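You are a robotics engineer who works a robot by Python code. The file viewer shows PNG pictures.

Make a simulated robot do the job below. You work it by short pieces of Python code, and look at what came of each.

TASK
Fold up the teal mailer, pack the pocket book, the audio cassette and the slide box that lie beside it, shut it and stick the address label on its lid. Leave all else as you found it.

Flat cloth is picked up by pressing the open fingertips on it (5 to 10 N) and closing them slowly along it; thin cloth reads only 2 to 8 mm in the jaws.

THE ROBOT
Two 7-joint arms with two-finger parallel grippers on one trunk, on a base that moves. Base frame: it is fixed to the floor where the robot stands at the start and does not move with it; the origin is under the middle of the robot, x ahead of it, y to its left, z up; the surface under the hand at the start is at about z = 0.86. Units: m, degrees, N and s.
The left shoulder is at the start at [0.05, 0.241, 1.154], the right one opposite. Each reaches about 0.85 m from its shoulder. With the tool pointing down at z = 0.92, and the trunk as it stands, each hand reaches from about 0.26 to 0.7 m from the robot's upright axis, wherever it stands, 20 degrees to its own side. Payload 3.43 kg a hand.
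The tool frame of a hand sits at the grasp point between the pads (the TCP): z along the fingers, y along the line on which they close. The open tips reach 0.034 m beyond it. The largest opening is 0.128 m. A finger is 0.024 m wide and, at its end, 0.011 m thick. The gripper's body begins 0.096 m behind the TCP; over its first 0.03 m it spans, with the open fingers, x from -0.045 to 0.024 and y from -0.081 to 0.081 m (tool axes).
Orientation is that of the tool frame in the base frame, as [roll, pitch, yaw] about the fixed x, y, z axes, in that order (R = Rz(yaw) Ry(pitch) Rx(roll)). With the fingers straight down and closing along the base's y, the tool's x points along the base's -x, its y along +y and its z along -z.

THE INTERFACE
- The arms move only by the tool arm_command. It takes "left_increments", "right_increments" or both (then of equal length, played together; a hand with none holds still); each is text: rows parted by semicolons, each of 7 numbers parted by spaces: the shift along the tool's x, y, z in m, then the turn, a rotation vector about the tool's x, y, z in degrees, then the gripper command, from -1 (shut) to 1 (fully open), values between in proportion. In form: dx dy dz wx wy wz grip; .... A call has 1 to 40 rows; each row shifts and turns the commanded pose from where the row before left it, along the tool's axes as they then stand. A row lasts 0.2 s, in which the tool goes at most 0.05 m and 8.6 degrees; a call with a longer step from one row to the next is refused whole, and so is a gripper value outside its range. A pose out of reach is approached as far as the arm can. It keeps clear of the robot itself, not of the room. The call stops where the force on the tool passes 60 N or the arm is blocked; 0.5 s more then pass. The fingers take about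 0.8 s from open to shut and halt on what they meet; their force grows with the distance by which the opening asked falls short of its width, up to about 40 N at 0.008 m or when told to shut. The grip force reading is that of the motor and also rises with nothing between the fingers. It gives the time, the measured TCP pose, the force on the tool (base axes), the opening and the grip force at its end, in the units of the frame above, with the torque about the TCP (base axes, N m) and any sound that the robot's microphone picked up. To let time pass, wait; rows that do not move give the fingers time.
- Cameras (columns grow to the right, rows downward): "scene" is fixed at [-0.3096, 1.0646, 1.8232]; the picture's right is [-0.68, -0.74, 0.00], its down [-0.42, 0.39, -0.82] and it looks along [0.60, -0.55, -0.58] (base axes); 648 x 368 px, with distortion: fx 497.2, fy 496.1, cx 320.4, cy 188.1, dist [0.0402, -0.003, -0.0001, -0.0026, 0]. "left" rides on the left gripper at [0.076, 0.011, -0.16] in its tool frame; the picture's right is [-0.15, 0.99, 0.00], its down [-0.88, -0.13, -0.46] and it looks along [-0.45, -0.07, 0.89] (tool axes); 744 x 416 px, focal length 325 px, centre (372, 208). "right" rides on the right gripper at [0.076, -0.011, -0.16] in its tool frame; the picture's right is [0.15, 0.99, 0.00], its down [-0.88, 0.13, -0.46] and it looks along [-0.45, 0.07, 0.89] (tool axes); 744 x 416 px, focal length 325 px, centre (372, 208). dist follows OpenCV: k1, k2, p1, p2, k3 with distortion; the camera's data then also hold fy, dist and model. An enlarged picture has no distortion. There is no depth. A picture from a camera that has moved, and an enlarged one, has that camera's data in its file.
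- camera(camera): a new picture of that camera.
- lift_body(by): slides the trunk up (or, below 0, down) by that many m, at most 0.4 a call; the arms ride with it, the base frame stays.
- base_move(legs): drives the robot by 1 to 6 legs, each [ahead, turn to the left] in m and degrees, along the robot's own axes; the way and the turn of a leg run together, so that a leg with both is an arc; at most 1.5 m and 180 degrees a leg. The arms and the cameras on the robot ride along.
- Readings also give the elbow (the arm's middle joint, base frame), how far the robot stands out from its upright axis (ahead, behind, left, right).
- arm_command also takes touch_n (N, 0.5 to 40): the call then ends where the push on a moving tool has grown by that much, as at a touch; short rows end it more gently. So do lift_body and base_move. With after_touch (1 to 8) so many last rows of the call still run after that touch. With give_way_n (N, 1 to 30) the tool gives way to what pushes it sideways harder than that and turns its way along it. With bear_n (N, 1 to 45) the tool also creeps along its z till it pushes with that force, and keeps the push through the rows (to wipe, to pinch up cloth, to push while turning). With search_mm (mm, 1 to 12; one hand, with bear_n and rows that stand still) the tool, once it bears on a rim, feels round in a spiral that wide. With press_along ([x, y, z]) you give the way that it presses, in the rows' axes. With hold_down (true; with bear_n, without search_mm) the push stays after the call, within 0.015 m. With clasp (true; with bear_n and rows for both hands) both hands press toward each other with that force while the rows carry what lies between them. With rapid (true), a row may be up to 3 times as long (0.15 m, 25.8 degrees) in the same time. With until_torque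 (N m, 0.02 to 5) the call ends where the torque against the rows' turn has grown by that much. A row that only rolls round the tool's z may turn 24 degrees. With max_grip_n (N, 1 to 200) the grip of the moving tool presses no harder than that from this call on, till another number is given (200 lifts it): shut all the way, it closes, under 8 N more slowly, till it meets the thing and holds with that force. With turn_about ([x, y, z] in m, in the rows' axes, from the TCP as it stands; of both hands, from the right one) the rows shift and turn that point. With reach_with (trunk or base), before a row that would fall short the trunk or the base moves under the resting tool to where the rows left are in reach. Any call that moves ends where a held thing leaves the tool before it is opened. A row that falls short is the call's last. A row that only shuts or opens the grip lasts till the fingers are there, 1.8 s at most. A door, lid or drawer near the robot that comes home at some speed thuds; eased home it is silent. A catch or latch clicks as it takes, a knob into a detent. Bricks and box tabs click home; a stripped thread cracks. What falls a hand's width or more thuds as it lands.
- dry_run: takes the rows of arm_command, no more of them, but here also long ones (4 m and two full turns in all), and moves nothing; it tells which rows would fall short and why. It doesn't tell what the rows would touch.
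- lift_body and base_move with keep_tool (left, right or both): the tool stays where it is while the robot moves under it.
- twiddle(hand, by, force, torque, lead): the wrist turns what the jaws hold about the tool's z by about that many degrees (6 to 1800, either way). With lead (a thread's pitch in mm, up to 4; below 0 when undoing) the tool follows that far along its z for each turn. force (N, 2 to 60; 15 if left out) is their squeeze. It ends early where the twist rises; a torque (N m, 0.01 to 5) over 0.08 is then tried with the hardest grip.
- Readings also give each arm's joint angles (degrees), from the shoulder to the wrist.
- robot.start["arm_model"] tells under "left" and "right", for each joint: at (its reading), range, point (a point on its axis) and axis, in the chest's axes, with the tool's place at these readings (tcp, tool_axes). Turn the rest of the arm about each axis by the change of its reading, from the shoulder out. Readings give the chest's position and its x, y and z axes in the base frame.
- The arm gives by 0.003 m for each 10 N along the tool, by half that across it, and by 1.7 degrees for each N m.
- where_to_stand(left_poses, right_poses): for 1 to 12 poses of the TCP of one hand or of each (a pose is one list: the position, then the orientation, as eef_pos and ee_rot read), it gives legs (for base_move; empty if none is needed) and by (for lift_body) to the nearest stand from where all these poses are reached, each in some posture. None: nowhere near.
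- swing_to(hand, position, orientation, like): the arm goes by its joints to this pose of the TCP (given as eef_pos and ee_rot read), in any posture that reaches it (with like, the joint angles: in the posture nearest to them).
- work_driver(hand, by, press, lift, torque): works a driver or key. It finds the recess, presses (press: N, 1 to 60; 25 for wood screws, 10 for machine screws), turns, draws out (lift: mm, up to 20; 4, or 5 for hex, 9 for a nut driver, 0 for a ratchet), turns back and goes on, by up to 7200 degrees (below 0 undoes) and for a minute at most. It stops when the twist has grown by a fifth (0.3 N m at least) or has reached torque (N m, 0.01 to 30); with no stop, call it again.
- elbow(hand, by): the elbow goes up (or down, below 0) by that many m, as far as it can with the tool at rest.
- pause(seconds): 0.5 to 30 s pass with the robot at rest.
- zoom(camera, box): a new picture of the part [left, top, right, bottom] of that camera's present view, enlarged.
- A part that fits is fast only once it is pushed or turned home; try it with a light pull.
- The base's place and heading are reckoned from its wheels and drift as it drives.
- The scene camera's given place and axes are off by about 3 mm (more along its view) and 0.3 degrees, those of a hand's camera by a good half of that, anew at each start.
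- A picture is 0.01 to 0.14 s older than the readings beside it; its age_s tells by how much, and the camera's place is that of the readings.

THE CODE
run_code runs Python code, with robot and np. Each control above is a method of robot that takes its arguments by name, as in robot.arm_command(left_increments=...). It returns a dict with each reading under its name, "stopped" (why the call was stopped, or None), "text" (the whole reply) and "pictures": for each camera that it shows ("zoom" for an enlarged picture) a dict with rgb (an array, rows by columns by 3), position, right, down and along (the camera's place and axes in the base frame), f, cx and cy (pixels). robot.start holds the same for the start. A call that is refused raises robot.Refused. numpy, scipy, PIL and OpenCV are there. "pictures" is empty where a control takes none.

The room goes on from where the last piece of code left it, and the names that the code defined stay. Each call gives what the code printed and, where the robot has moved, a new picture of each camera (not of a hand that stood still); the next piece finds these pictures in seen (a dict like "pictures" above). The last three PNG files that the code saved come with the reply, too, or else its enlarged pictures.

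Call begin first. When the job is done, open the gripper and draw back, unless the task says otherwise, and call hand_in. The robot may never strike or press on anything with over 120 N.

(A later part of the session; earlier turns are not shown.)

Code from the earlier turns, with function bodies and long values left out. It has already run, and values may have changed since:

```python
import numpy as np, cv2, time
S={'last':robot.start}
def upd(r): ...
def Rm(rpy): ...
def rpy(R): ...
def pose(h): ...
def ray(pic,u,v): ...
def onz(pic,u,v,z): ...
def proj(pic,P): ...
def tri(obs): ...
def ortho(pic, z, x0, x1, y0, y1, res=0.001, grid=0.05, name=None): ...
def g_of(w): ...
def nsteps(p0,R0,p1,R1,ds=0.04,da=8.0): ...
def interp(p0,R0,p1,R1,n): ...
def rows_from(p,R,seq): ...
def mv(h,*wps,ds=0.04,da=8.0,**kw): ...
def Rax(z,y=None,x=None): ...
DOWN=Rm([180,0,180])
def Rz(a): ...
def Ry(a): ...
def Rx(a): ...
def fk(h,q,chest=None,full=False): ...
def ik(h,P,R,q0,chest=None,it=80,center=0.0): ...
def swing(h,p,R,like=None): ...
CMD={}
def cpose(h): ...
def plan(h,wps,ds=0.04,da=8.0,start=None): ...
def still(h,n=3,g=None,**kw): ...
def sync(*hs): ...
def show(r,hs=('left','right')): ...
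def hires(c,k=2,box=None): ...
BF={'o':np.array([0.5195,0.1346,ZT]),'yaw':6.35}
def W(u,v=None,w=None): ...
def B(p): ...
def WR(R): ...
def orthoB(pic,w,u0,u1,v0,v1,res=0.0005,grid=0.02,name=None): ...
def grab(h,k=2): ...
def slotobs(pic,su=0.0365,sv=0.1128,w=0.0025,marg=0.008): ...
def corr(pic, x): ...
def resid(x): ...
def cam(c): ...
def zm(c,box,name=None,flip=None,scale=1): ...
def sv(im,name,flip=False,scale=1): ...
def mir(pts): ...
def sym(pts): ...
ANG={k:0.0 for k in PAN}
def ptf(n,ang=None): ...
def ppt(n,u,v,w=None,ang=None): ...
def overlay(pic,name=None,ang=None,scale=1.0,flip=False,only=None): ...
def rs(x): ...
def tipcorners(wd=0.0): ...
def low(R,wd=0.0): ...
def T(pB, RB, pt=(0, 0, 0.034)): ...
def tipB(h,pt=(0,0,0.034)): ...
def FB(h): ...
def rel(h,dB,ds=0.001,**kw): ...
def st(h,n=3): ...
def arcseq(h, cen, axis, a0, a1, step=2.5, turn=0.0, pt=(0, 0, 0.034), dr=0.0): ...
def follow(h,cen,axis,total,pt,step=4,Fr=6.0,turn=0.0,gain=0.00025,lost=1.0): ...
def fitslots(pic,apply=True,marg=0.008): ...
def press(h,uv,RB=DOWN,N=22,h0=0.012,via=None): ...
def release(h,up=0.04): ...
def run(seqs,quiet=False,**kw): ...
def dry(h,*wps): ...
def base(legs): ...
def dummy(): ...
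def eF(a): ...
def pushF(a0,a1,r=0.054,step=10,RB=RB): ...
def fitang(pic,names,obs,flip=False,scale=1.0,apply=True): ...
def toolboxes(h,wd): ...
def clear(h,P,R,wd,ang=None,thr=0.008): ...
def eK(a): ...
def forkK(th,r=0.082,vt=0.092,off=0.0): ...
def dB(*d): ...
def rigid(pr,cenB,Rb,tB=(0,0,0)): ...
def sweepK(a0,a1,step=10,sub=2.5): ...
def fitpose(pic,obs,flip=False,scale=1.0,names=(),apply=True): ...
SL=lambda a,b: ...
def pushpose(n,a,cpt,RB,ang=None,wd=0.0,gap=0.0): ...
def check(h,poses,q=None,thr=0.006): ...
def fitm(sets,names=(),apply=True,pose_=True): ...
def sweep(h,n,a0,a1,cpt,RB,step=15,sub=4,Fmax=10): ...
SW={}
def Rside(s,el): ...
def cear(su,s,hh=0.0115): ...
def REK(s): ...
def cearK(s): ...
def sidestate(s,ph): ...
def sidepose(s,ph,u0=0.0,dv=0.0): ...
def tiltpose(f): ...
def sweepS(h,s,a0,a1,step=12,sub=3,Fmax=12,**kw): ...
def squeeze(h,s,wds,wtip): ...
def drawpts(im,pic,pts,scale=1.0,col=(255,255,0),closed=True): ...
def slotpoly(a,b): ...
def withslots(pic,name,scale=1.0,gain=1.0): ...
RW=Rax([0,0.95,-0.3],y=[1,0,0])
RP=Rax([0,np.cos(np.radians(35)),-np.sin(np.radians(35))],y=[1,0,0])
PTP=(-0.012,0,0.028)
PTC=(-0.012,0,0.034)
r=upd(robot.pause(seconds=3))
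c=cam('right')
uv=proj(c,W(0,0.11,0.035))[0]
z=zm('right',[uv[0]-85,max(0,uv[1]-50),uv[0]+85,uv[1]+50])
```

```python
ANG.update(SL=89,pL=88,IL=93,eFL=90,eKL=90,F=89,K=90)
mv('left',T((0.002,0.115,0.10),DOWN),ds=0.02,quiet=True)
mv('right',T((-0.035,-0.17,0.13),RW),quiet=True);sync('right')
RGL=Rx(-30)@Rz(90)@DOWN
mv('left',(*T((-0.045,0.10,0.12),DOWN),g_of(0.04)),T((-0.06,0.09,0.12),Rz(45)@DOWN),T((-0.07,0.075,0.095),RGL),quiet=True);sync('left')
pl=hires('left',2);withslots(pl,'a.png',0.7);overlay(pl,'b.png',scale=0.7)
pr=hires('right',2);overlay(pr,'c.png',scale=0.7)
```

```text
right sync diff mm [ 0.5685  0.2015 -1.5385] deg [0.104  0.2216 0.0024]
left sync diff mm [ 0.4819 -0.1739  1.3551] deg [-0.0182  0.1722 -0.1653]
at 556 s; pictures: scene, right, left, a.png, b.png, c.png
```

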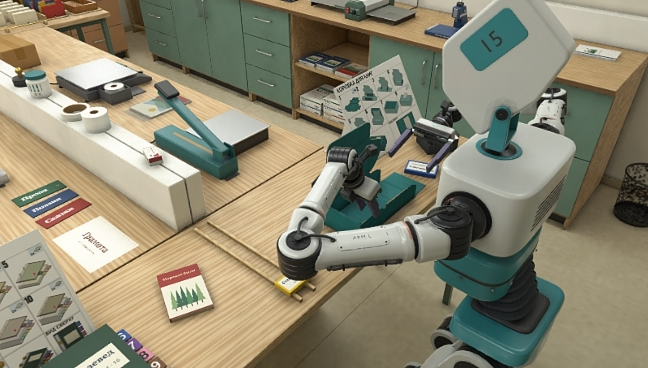

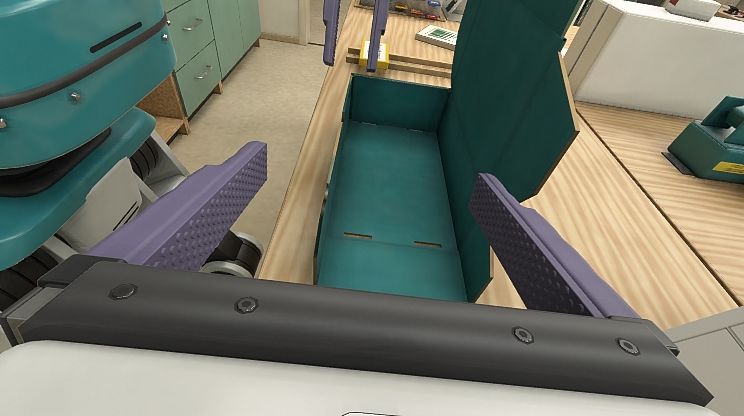

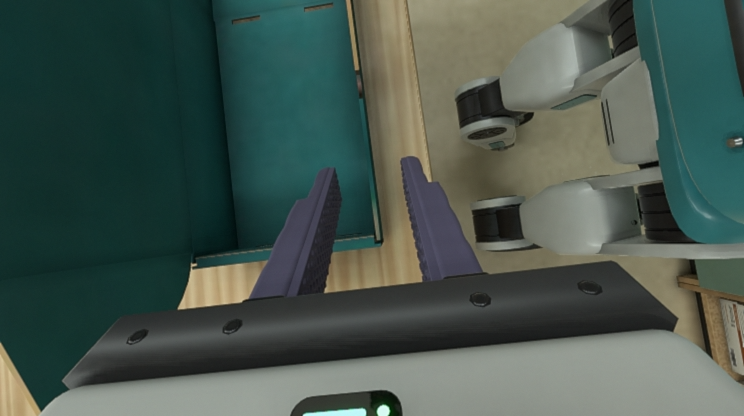

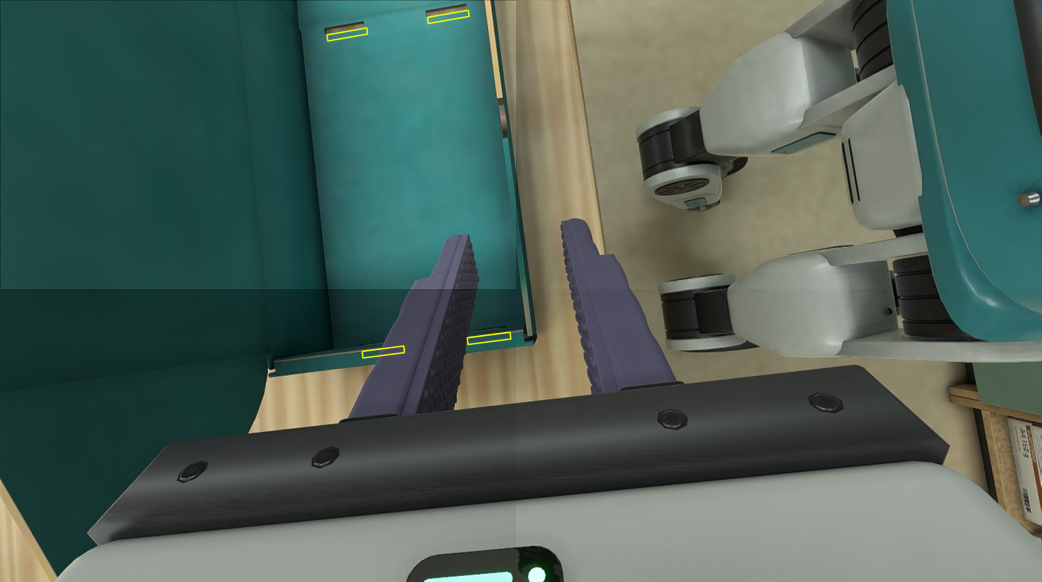

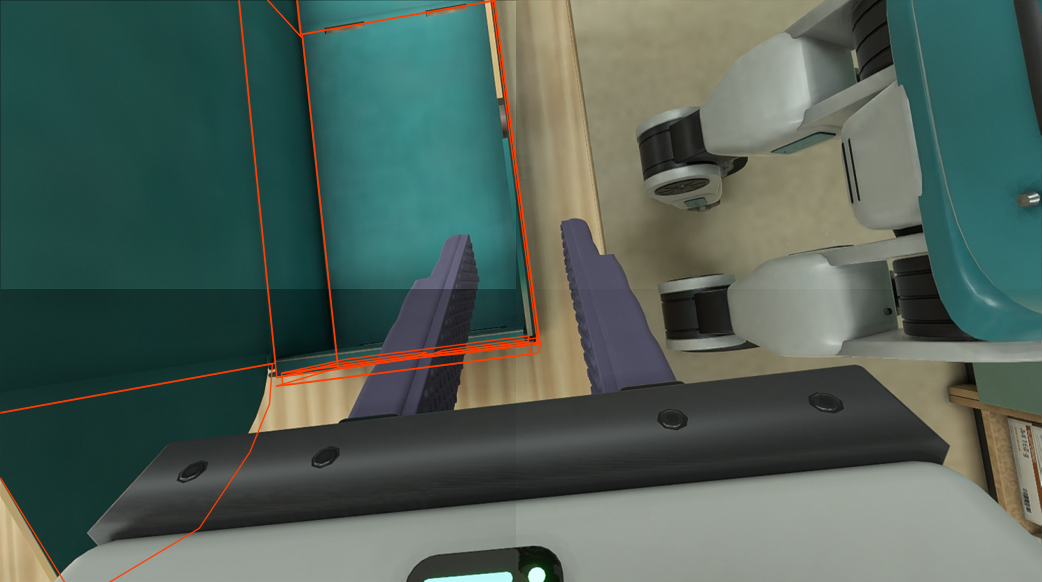

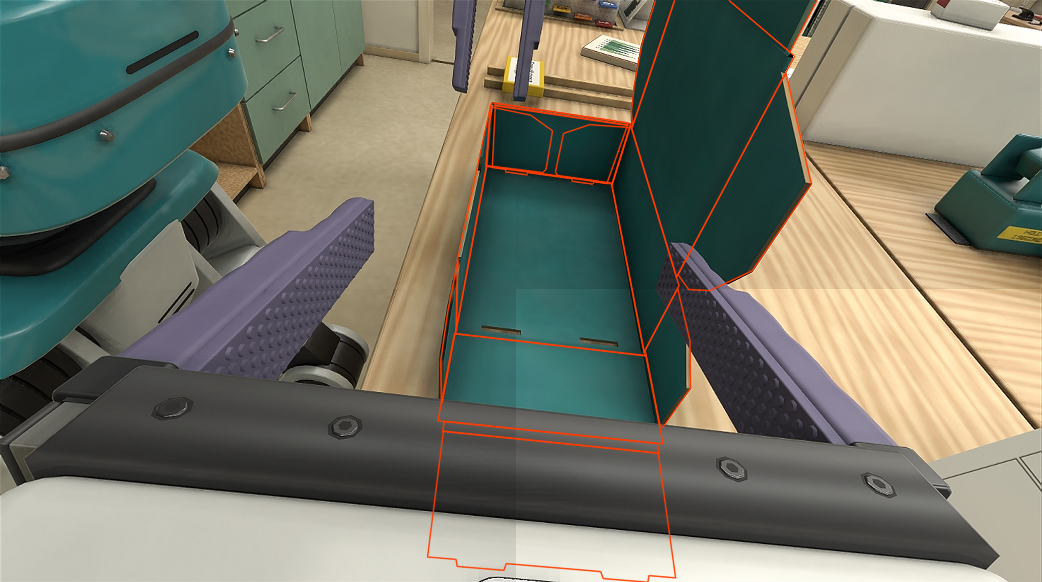

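```python
BF['o']=W(0.001,-0.0005,0)
mv('left',T((-0.0705,0.04,0.028),RGL),ds=0.015,quiet=True)
mv('left',(*T((-0.0698,0.04,0.028),RGL),g_of(0.02)),quiet=True)
still('left',6,g=-1,max_grip_n=200,quiet=True);st('left')
rel('left',[-0.015,0.08,0.0005],ds=0.008,quiet=True)
BF['o']=W(-0.015,0.08,0)
rel('left',[0,0,-0.0025],quiet=True);st('left')
mv('right',T((0,-0.16,0.10),Rside(-1,30)),quiet=True);sync('right')
pr=hires('right',2);fitslots(pr);overlay(pr,'a.png',scale=0.8)
RE=Rside(-1,55);c=cear(-1,-1)
check('right',[(a,pushpose('eFR',a,c(a),RE)[0],0.0,pushpose('eFR',a,c(a),RE)[1]) for a in (0,90,122)],thr=0.004)
RE=REK(-1);c=cearK(-1)
check('right',[(a,pushpose('eKR',a,c(a),RE(a))[0],0.0,pushpose('eKR',a,c(a),RE(a))[1]) for a in (-12,45,90,122)],thr=0.004)
```

```text
left tip [-0.0692  0.0397  0.027 ] F [-0.3 -0.3  0.6] T [-0.03, -0.06, 0.0] w 0.0024
left tip [-0.0696  0.0409  0.0253] F [-0.7  0.5  5. ] T [0.02, 0.02, 0.0] w 0.0024
right sync diff mm [-0.8426  0.6234  1.2   ] deg [-0.0053  0.0497  0.1213]
{(-1, -1): [-37.3, -110.8], (1, -1): [36.0, -111.0]}
shift [-0.0003  0.0011] turn -0.1933553808618144
{'o': array([0.4729, 0.2046, 0.86  ]), 'yaw': np.float64(5.87197402517723)}
0 [ 113.   61. -129.  131.  -73.   38.  -36.]  {'tip+/eFR': -1.3, 'tip+/SR': 3.0, 'tip+/table': 5.9, 'tip-/table': 5.9}
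90 [ 108.   46. -123.  118.  -67.   36.  -36.]  {'tip+/eFR': 0.2, 'tip-/eFR': 0.4, 'tip+/table': 7.0, 'tip-/table': 7.0}
122 [ 108.   42. -123.  117.  -68.   34.  -32.]  {'tip-/eFR': 0.5, 'tip+/table': 7.0, 'tip-/table': 7.0}
-12 [  91.   47. -106.   88.  -48.   51.  -69.]  {'tip-/eKR': -0.6, 'tip+/table': 5.3, 'tip-/table': 5.3}
45 [  95.   55. -111.  106.  -55.   41.  -57.]  {'tip-/eKR': 0.3, 'tip+/table': 7.7, 'tip-/table': 7.7}
90 [  96.   55. -117.  116.  -64.   24.  -41.]  {'tip+/eKR': 1.9, 'tip-/eKR': 0.1, 'tip+/table': 9.6, 'tip-/table': 9.6}
122 [  95.   52. -117.  116.  -65.   19.  -39.]  {'tip+/eKR': -0.4, 'tip-/eKR': 3.0, 'tip+/table': 10.0, 'tip-/table': 10.0}
at 567 s; pictures: scene, right, left, a.png
```

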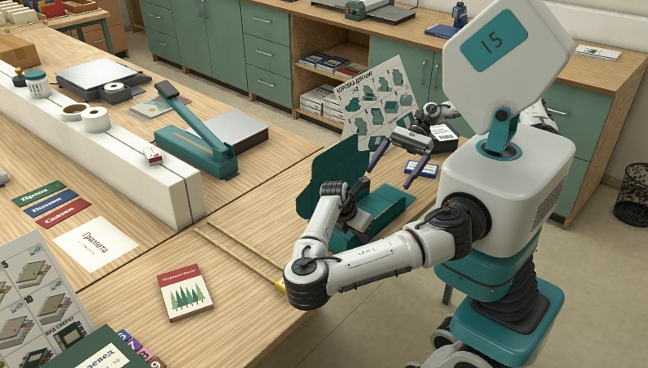

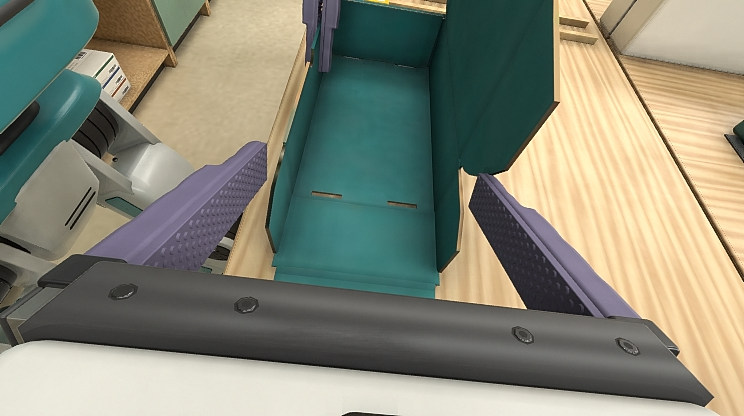

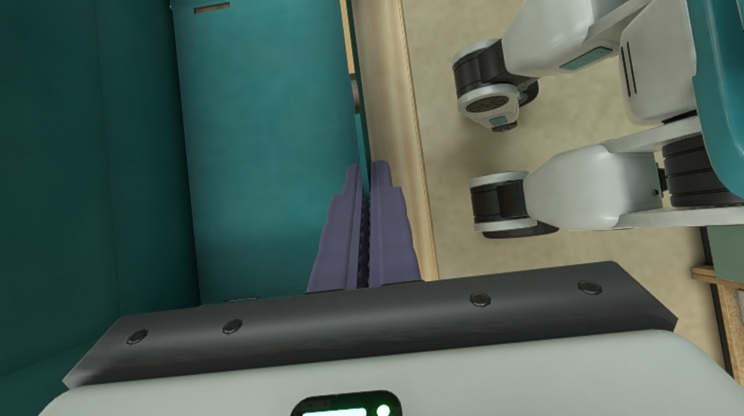

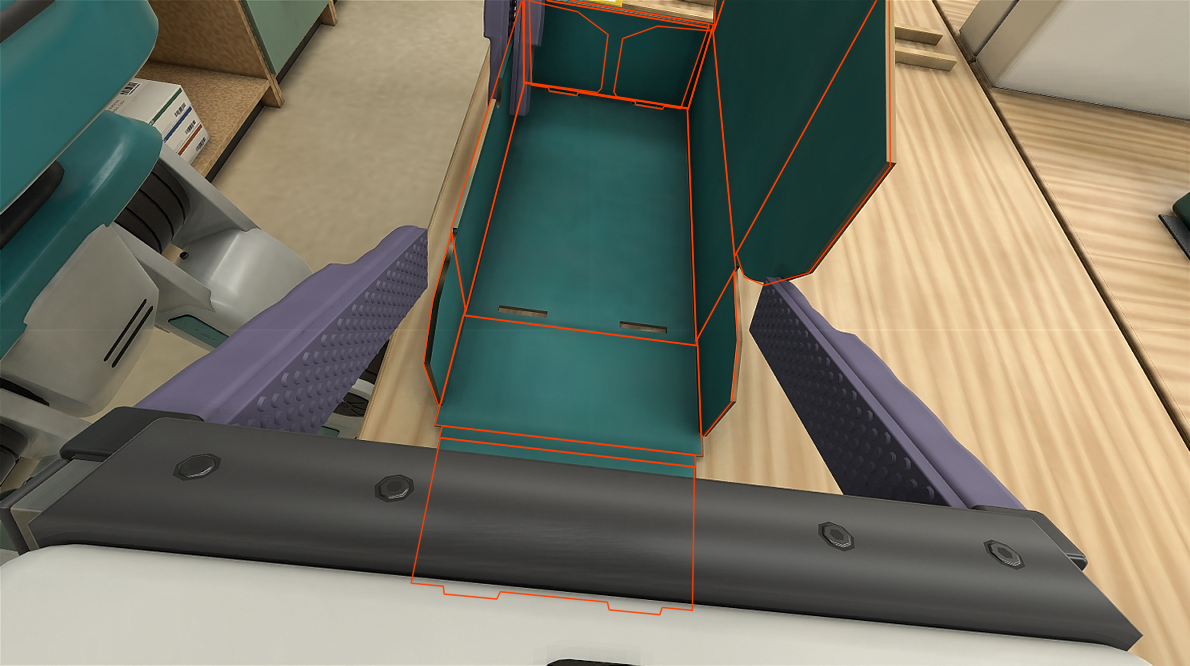

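```python
ANG['F']=90
RE=Rside(-1,55);c=cear(-1,-1)
(P,R),_=pushpose('eFR',-10,c(0),RE)
mv('right',(*T((-0.02,-0.22,0.11),Rside(-1,40)),-1),(P+dB(0,-0.04,0.06),R),(P+dB(0,-0.02,0.02),R),(P,R),quiet=True);sync('right')
ok=sweep('right','eFR',-10,122,c,RE,step=12,Fmax=6)
if ok:
    sweep('right','eFR',122,60,c,RE,step=31);ANG['eFR']=87
    RE=REK(-1);c=cearK(-1)
    (P,R),_=pushpose('eKR',-12,c(0),RE(0));P1,R1=cpose('right')
    mv('right',(P1+dB(0,-0.07,0.03),R1),(P+dB(0,-0.05,0.03),R),(P+dB(0,-0.02,0.005),R),(P,R),quiet=True);sync('right')
    if sweep('right','eKR',-12,121,c,RE,step=12,Fmax=6): sweep('right','eKR',121,60,c,RE,step=31);ANG['eKR']=87
p=cam('right');overlay(p,'a.png',scale=1.5)
```

```text
right sync diff mm [ 1.0267 -0.5325 -0.4512] deg [-0.1904 -0.1023  0.0708]
eFR 2:0.9/1.1 14:0.4/1.8 26:0.3/1.1 38:1.0/1.7 50:-0.8/1.0 62:1.0/1.1 74:0.5/2.4 86:0.3/0.4 98:1.2/2.0 110:1.5/1.5 122:1.5/1.7
eFR 91:0.1/0.4 60:1.1/1.3
right sync diff mm [-0.7126 -1.7025  0.234 ] deg [ 0.0231 -0.2182  0.1234]
eKR -1:0.6/1.2 10:-0.2/0.9 21:0.7/0.7 32:2.2/2.3 43:1.0/1.3 54:1.0/1.2 66:0.9/0.9 77:1.5/1.7 88:1.1/1.9 99:1.7/2.1 110:-0.1/0.6 121:1.4/1.9
eKR 90:-0.8/0.9 60:0.6/0.6
at 612 s; pictures: scene, right, a.png
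```

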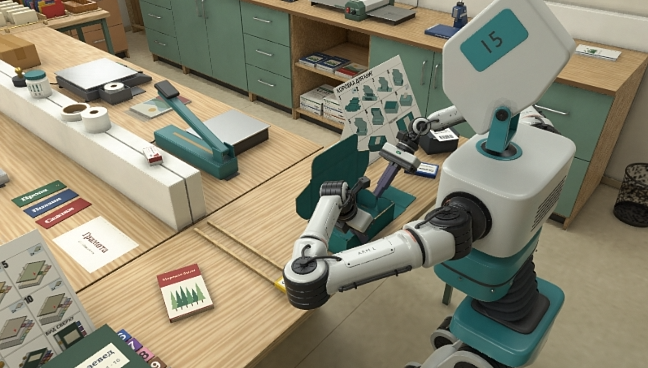

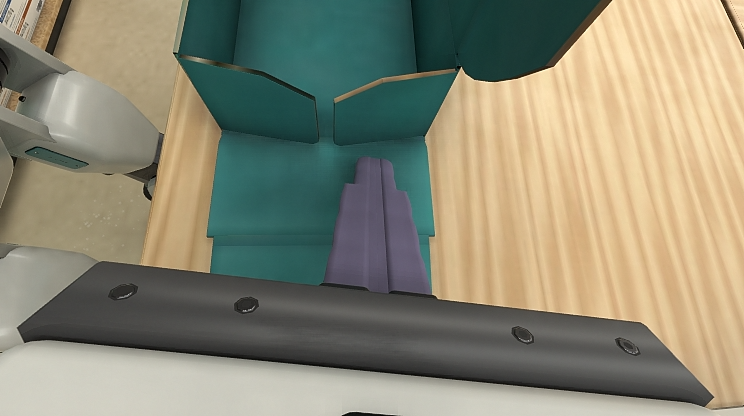

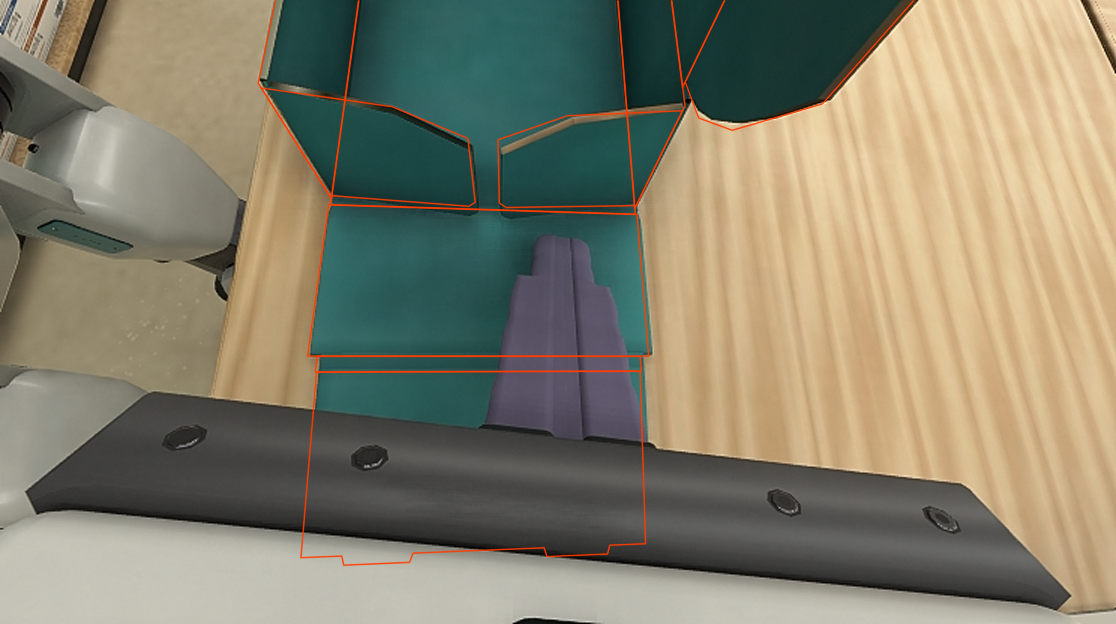

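```python
sweep('right','eKR',60,126,c,RE,step=33,Fmax=6);sweep('right','eKR',126,60,c,RE,step=66)
RE=Rside(-1,55);c=cear(-1,-1);(P,R),_=pushpose('eFR',60,c(60),RE);P1,R1=cpose('right')
mv('right',(P1+dB(0,-0.015,0.01),R1),(P+dB(0,-0.015,0.01),R),(P,R),quiet=True)
sweep('right','eFR',60,126,c,RE,step=33,Fmax=6);sweep('right','eFR',126,60,c,RE,step=66)
p=cam('right');overlay(p,'a.png',scale=1.2)
ANG.update(eFR=88,eKR=88)
P,R,wd,A=sidepose(-1,34);P1,R1=cpose('right')
mv('right',(P1+dB(0,-0.07,0.06),R1),T((0.0,-0.27,0.11),Rx(45)@Rz(-50)@DOWN),(P+dB(0,-0.065,0.04),R),(P+dB(0,-0.065,0.008),R));sync('right')
print('elbow',B(S['last']['right_elbow']))
rel('left',[0,0,0.002],quiet=True);GL0=cpose('left')
def tiltpose(f): return rigid(GL0,(0,0.1205,0),Rx(-15*f))
r=mv('left',*[tiltpose(f) for f in np.linspace(0.1,1,10)],quiet=True);st('left')
p=cam('right');sv(np.rot90(p['rgb'],1),'b.png')
```

```text
eKR 93:0.6/1.1 126:0.8/0.8
eKR 60:0.1/0.4
eFR 93:0.2/0.4 126:0.3/0.9
eFR 60:0.7/0.8
t=635.5 stop=None
 right p=[0.5091, -0.1208, 0.9302] r=[127.8, -17.7, 172.5] F=[0.0, 0.6, -0.1] T=[-0.01, -0.01, 0.02] w=0.0000 gf=29.0 q=[  80   77  -94   99  -38   63 -155] 
right sync diff mm [ 2.5996  0.2767 -1.3712] deg [ 0.0854  0.0475 -0.2378]
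elbow [-0.2722 -0.6153  0.2789]
left tip [-0.0692  0.0486  0.0467] F [-0.   0.7 -0.3] T [0.05, 0.05, 0.0] w 0.0024
at 640 s; pictures: scene, right, left, a.png, b.png
```

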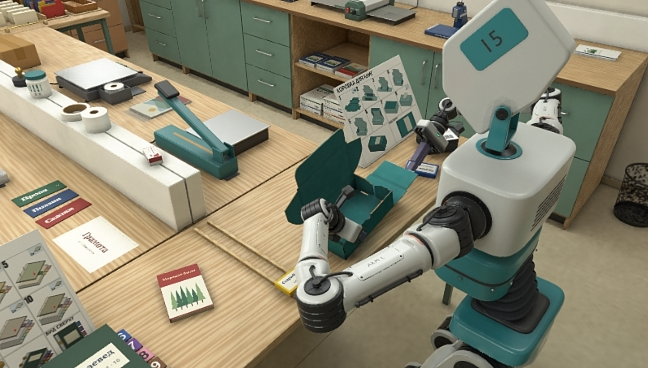

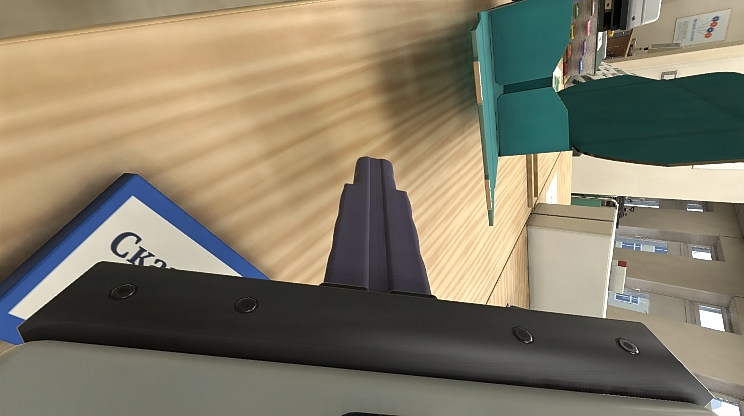

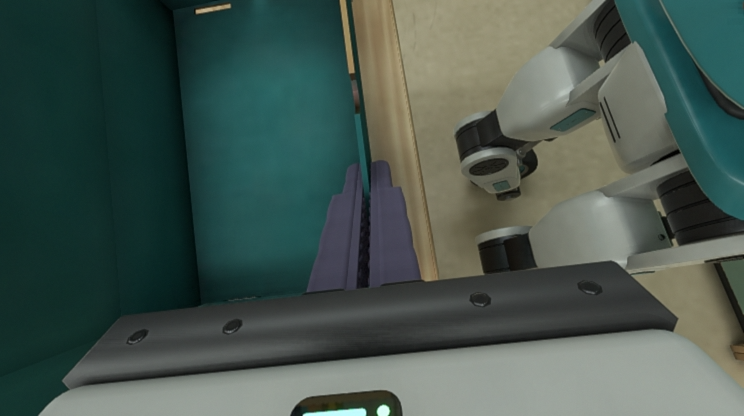

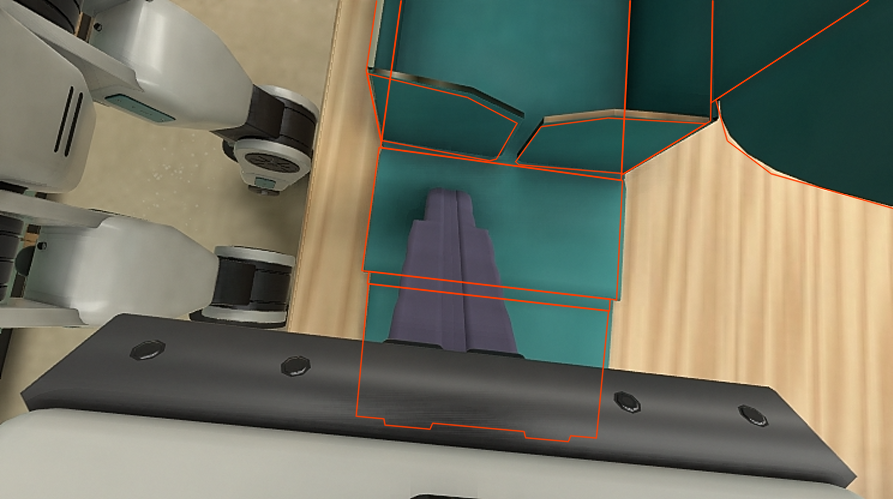

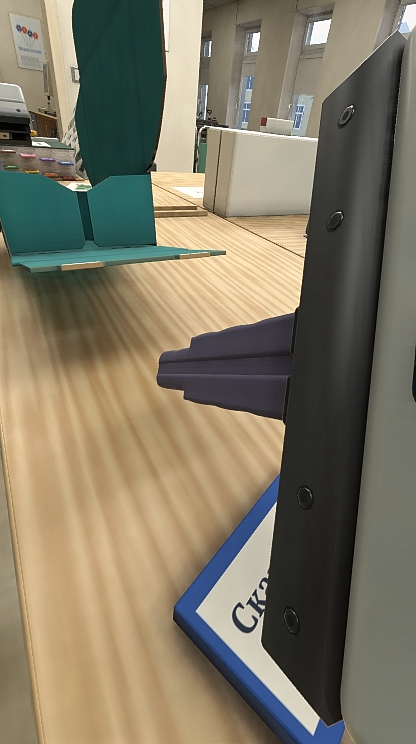

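```python
P,R,wd,A=sidepose(-1,34)
r=mv('right',(P+dB(0,-0.03,0),R),(P,R),ds=0.008,touch_n=2.5,quiet=True);st('right')
r=mv('left',*[tiltpose(f) for f in np.linspace(0.9,0.0,10)],quiet=True)
r=rel('left',[0,0,-0.002],quiet=True);st('left');sync('right')
ok=sweepS('right',-1,34,115,step=17)
p=cam('right');overlay(p,'a.png',ang=SW['A'],scale=1.3)
if ok: ok=sweepS('right',-1,115,180,step=17)
p=cam('right');overlay(p,'b.png',ang=SW['A'],scale=1.3)
```

```text
right tip [-0.0008 -0.2348  0.0439] F [-0.4 -0.2  0. ] T [0.01, 0.02, -0.04] w 0.0
left tip [-0.0692  0.039   0.0262] F [ 1.7 -1.5  1.9] T [-0.12, -0.03, 0.09] w 0.0024
right sync diff mm [-0.9505  0.0178 -0.1712] deg [-0.0222 -0.0391 -0.2074]
50 F [-0.6 -0.5 -1.1] w 0.0000/0.0000 gf 29.2 left [0.3 0.1 3. ]
66 F [-0.4 -1.2 -0.7] w 0.0000/0.0000 gf 29.2 left [0.2 1.3 3.9]
83 F [-0.  -1.1  0.1] w 0.0000/0.0000 gf 29.5 left [-0.6  1.   3.3]
99 F [ 0.  -0.6  0.1] w 0.0000/0.0000 gf 29.7 left [ 0.1 -0.2  2.9]
115 F [ 0.1 -1.3  0.4] w 0.0122/0.0120 gf 0.1 left [-0.9  0.3  2.5]
131 F [-0.1 -1.2  2.5] w 0.0314/0.0315 gf 0.2 left [ 0.5 -0.3  3.2]
148 F [-0.4  0.   2.8] w 0.0509/0.0510 gf 0.8 left [ 0.4 -0.4  2.6]
164 F [ 1.7 -0.3  1. ] w 0.0665/0.0660 gf 0.5 left [ 0.5 -0.2  3.1]
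180 F [0.5 0.3 2. ] w 0.0665/0.0660 gf 0.1 left [-0.3  1.5  3. ]
at 666 s; pictures: scene, right, left, a.png, b.png
```

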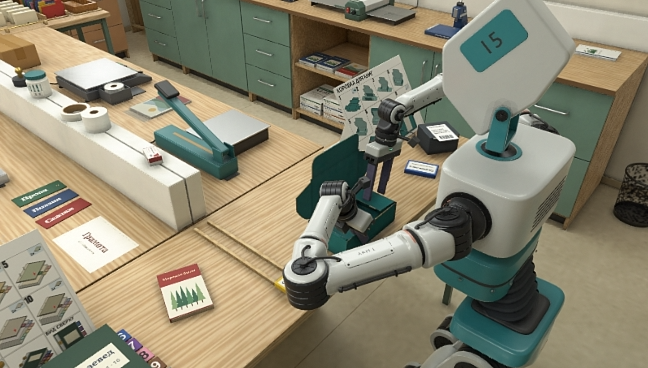

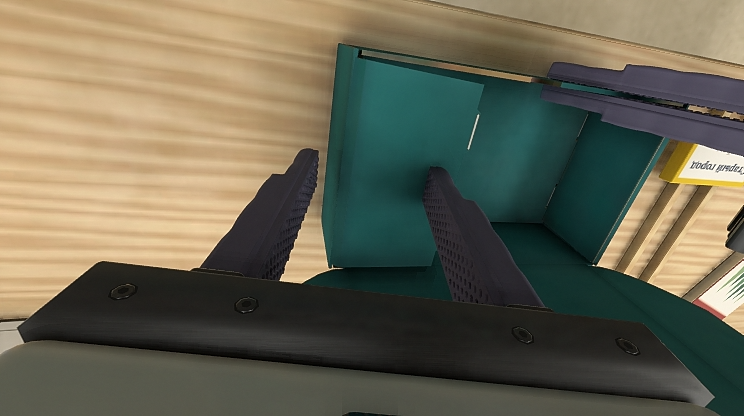

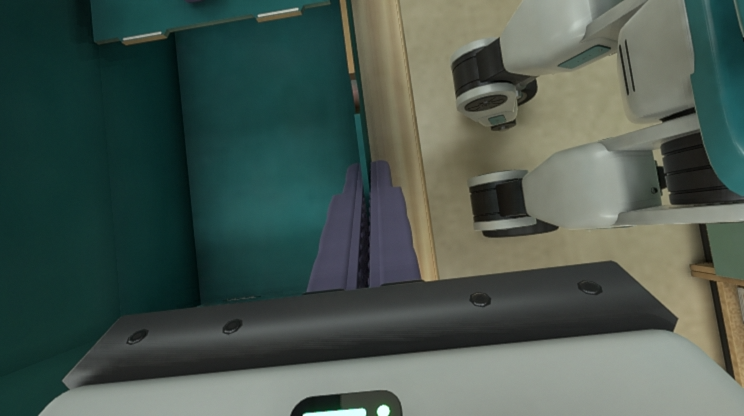

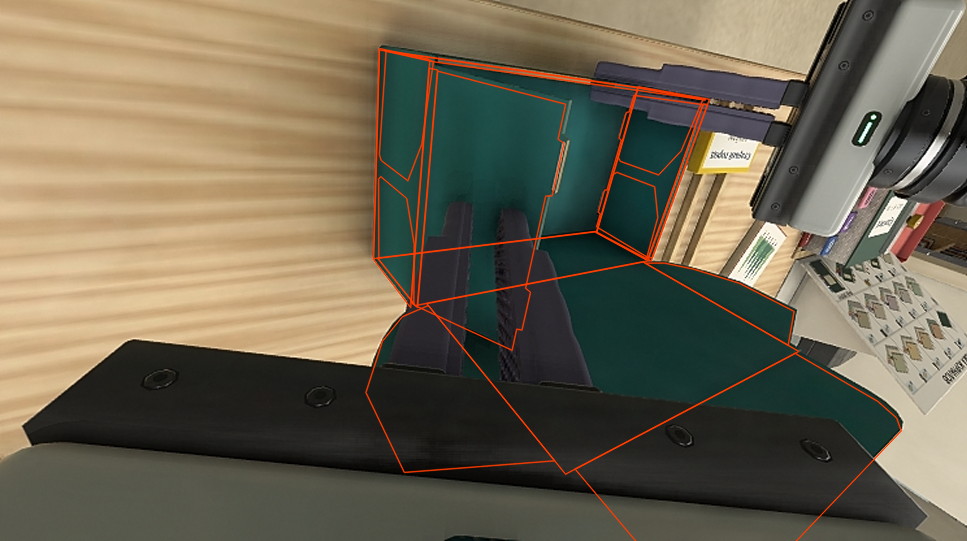

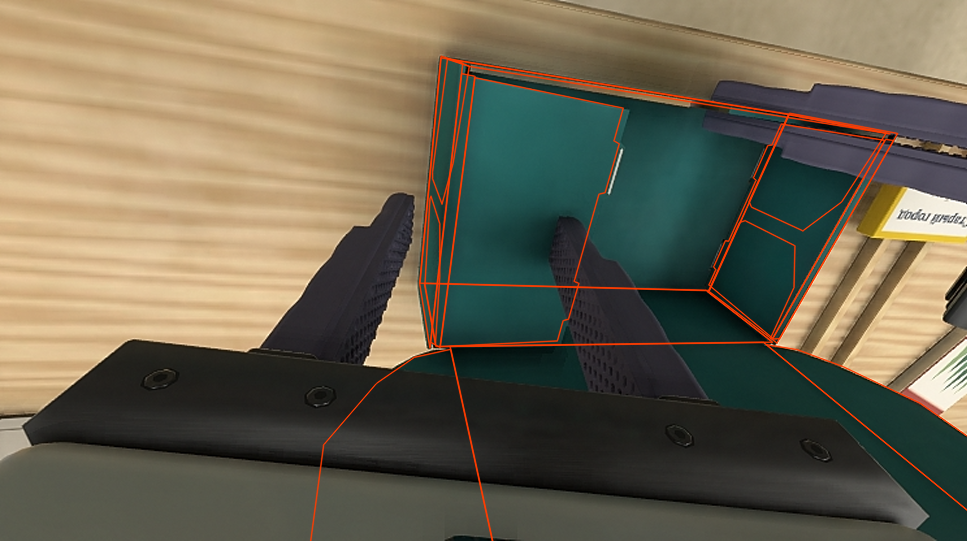

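```python
def cont(h,s,a0,a1,step):
    o='right' if h=='left' else 'left';a=a0
    while a<a1-1e-6:
        ok=sweepS(h,s,a,min(a1,a+step),step=step,sub=step,Fmax=15);a+=step
        if not ok:
            if 'left the tool' in (S['last']['stopped'] or ''): CMD[o]=None;rel(o,[0,0,-0.002],quiet=True)
            else: return False
    return True
ok=cont('right',-1,180,255,7.5)
if ok:
    print(tipB('right'))
    squeeze('right',-1,[0.017,0.010],0.0255)
    for wt in (0.0265,0.0275,0.0285):
        squeeze('right',-1,[0.0],wt)
        if S['last']['right_gripper_width']<0.0097: break
p=zm('right',[290,40,450,200],'a.png')
```

```text
188 F [-0.6  0.5  1.8] w 0.0617/0.0620 gf 0.3 left [-0.3  0.4  1.3]
195 F [0.7 0.2 2.5] w 0.0588/0.0587 gf 0.5 left [-0.7  0.3  2.5]
202 F [0.1 1.  1.3] w 0.0551/0.0550 gf 0.6 left [0.4 0.4 2.3]
210 F [ 0.3 -0.   1.2] w 0.0520/0.0515 gf 0.9 left [-0.   0.7  3.2]
218 F [-1.6 -1.3  2.6] w 0.0483/0.0477 gf 1.8 left [0.5 0.7 2.1]
225 F [-0.2 -1.3  1.4] w 0.0444/0.0440 gf 1.7 left [-0.1 -0.8  2.4]
232 F [-0.5 -0.2  0.7] w 0.0407/0.0397 gf 1.6 left [-0.2  2.   2.5]
t=674.6 stop=stopped in row 2 (right hand): the held thing left the tool; the commanded pose is now the measured one
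 right p=[0.482, 0.1016, 0.9251] r=[177.3, -0.4, -173.7] F=[-0.4, 0.8, -0.9] T=[0.0, 0.05, 0.05] w=0.0344 gf=2.5 q=[ 105   19 -106  101  -77   74 -101] 
240 F [-0.3  0.8 -0.9] w 0.0344/0.0347 gf 2.5 left [0.5 1.3 1. ]
HALT
248 F [-0.1  0.7  1.4] w 0.0295/0.0291 gf 0.8 left [-1.7 -1.1  5.4]
255 F [0.  2.3 4.2] w 0.0254/0.0229 gf 7.1 left [-0.4 -0.7  4.8]
[-0.0004 -0.1066  0.022 ]
0.0170 F [ 0.7 -1.8  0.5] w 0.0210 gf 19.5 tip [ 0.0011 -0.109   0.0248] left [-0.6 -0.2  5.6]
0.0100 F [0.3 0.5 1. ] w 0.0137 gf 22.7 tip [-0.0007 -0.1127  0.0268] left [ 0.4 -1.3  4.7]
0.0000 F [-0.   1.6  1.1] w 0.0083 gf 40.2 tip [-0.0003 -0.1152  0.0271] left [-0.1 -0.4  4.2]
at 681 s; pictures: scene, right, a.png
```

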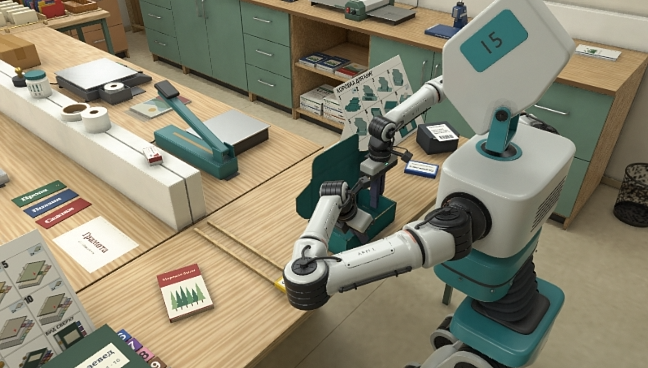

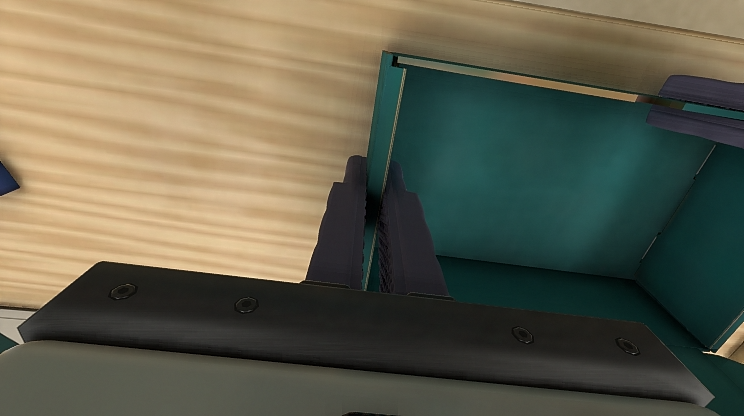

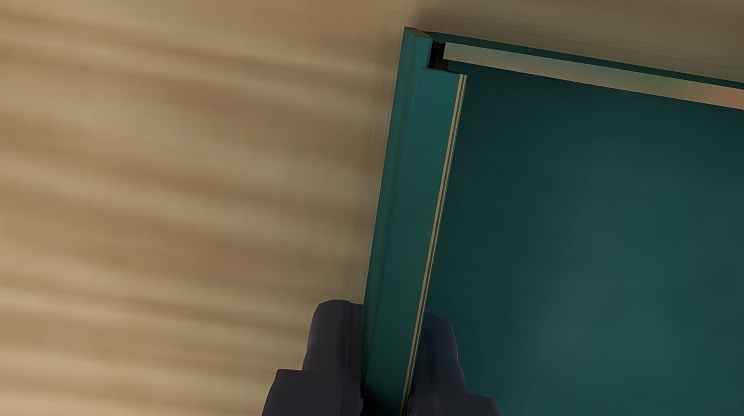

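```python
still('right',5,g=-1,max_grip_n=6,quiet=True);st('right')
still('left',5,g=g_of(0.035),quiet=True)
P,R=cpose('left');mv('left',(P-R[:,2]*0.08,R),ds=0.02,quiet=True)
RPL=Rside(1,35)
vc=tipB('right')[1]+0.0039;print(vc)
mv('left',(*T((-0.05,0.0,0.12),Rside(1,45),PTC),-1),T((-0.04,-0.05,0.11),RPL,PTC),T((-0.04,vc,0.083),RPL,PTC),ds=0.02,quiet=True);sync('left')
mv('left',T((-0.04,vc,0.079),RPL,PTC),ds=0.005,quiet=True);still('left',quiet=True);print(tipB('left',PTC),'right',tipB('right'))
for i in range(14):
    dv=float(np.clip((vc-tipB('left',PTC)[1])*0.6,-0.0008,0.0008))
    r=rel('left',[0,dv,-0.0015],quiet=True);r=still('left',quiet=True);print(tipB('left',PTC),FB('left').round(1),'right',FB('right').round(1),r['right_gripper_width'],r['right_finger_force'])
    if FB('left')[2]>21 or tipB('left',PTC)[2]<0.067: break
c=cam('left');uv=proj(c,W(0.036,-0.11,0.003))[0]
z=zm('left',[max(0,uv[0]-62),max(0,uv[1]-35),uv[0]+62,uv[1]+35]);sv(np.clip(z['rgb']*1.8,0,255).astype(np.uint8),'a.png')
```

```text
right tip [-0.0001 -0.1152  0.0269] F [-0.5  2.3  0.6] T [0.01, 0.05, -0.02] w 0.0091
-0.11158576195897077
left sync diff mm [ 1.2279 -0.5058  0.5686] deg [-0.2928 -0.0868 -0.1899]
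[-0.0403 -0.1116  0.0775] right [-0.001  -0.1147  0.0269]
[-0.0409 -0.1094  0.0756] [0.6 0.5 0.4] right [-1.1  0.4  0.3] 0.0091 8.3
[-0.0406 -0.1105  0.075 ] [ 0.   1.1 -0.5] right [ 0.1 -0.2 -0.2] 0.0091 9.0
[-0.0395 -0.1121  0.0731] [0.2 0.2 0.3] right [ 0.1 -0.4  0.6] 0.0091 8.9
[-0.0404 -0.1121  0.0721] [0.1 1.1 3.6] right [ 0.3 -0.1 -1.4] 0.0091 8.8
[-0.0405 -0.1122  0.0718] [-0.8  1.4  5.7] right [ 1.2 -1.  -0.8] 0.0091 9.1
[-0.0406 -0.1121  0.0718] [0.4 0.9 7.8] right [ 0.8  0.3 -0.1] 0.0091 9.4
[-0.0413 -0.112   0.072 ] [-1.7  0.9  9.3] right [ 2.  -0.8 -0.5] 0.0095 8.4
[-0.0414 -0.1116  0.0705] [-1.4  1.4 11.5] right [ 1.6 -1.1 -0.3] 0.0095 8.3
  >> heard: click, click
[-0.0413 -0.1117  0.0705] [-1.9  1.6 13.5] right [ 1.9 -0.5 -0.6] 0.0095 7.9
[-0.0414 -0.1115  0.0703] [-3.2  1.7 16.1] right [ 2.6 -0.1 -1.4] 0.0095 8.6
[-0.0415 -0.1117  0.0702] [-2.6  3.2 17.7] right [ 2.5 -0.7 -0.8] 0.0095 8.2
[-0.0414 -0.1118  0.0702] [-2.2  3.6 20.8] right [ 3.1 -1.1 -0.7] 0.0095 8.1
[-0.0413 -0.1119  0.0713] [-4.2  3.9 22.8] right [ 3.8 -1.8 -1.5] 0.0096 8.8
at 707 s; pictures: scene, left, a.png
```

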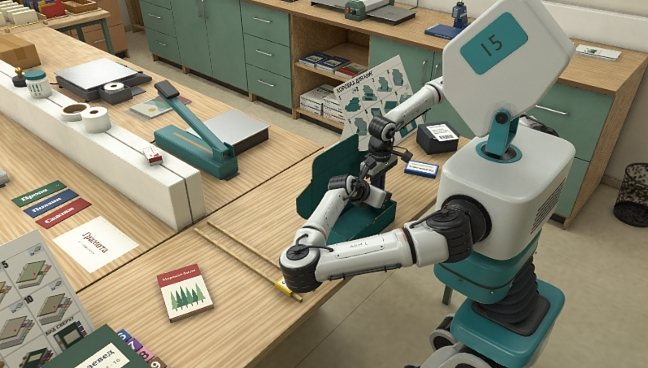

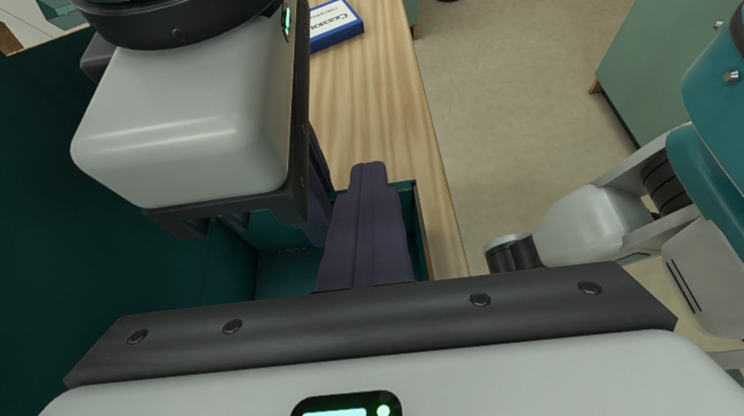

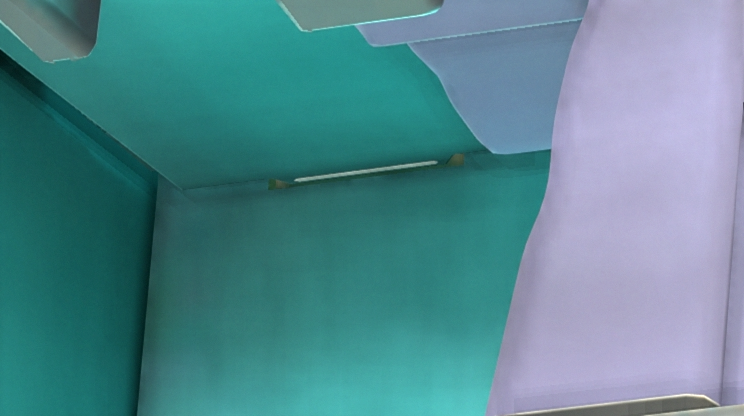

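```python
print('elbow',B(S['last']['left_elbow']))
r=upd(robot.pause(seconds=8))
release('left',0.02)
mv('left',T((-0.04,-0.02,0.12),RPL,PTC),(*T((-0.035,0.10,0.12),Rside(1,25)),1.0),quiet=True)
still('right',5,g=g_of(0.03),max_grip_n=200,quiet=True)
rel('right',[0,0,0.08],ds=0.02,quiet=True)
ANG.update(SR=89,pR=88,IR=93,eFR=90,eKR=90,F=89)
c=cam('left');uv=proj(c,W(0,-0.11,0.035))[0]
z=zm('left',[uv[0]-85,max(0,uv[1]-50),uv[0]+85,uv[1]+50]);withslots(z,'a.png',1.3,1.2)
mv('left',T((-0.03,0.22,0.16),Rx(-30)@Rz(45)@DOWN),T((-0.03,0.40,0.16),DOWN),quiet=True);sync('left')
mv('right',(*T((-0.03,-0.02,0.14),DOWN),1.0),quiet=True);sync('right')
pr=hires('right',2);overlay(pr,'b.png',scale=0.8,flip=True)
L1=hires('left',2);orthoB(L1,0.02,-0.12,0.26,0.18,0.68,0.0005,name='c.png')
```

```text
elbow [-0.1573  0.3836  0.2232]
left sync diff mm [ 0.1734 -0.1721  0.7   ] deg [0.0995 0.0104 0.228 ]
right sync diff mm [-0.8951  1.3241  0.7   ] deg [-0.3087  0.0687  0.0283]
at 728 s; pictures: scene, right, left, a.png, b.png, c.png
```

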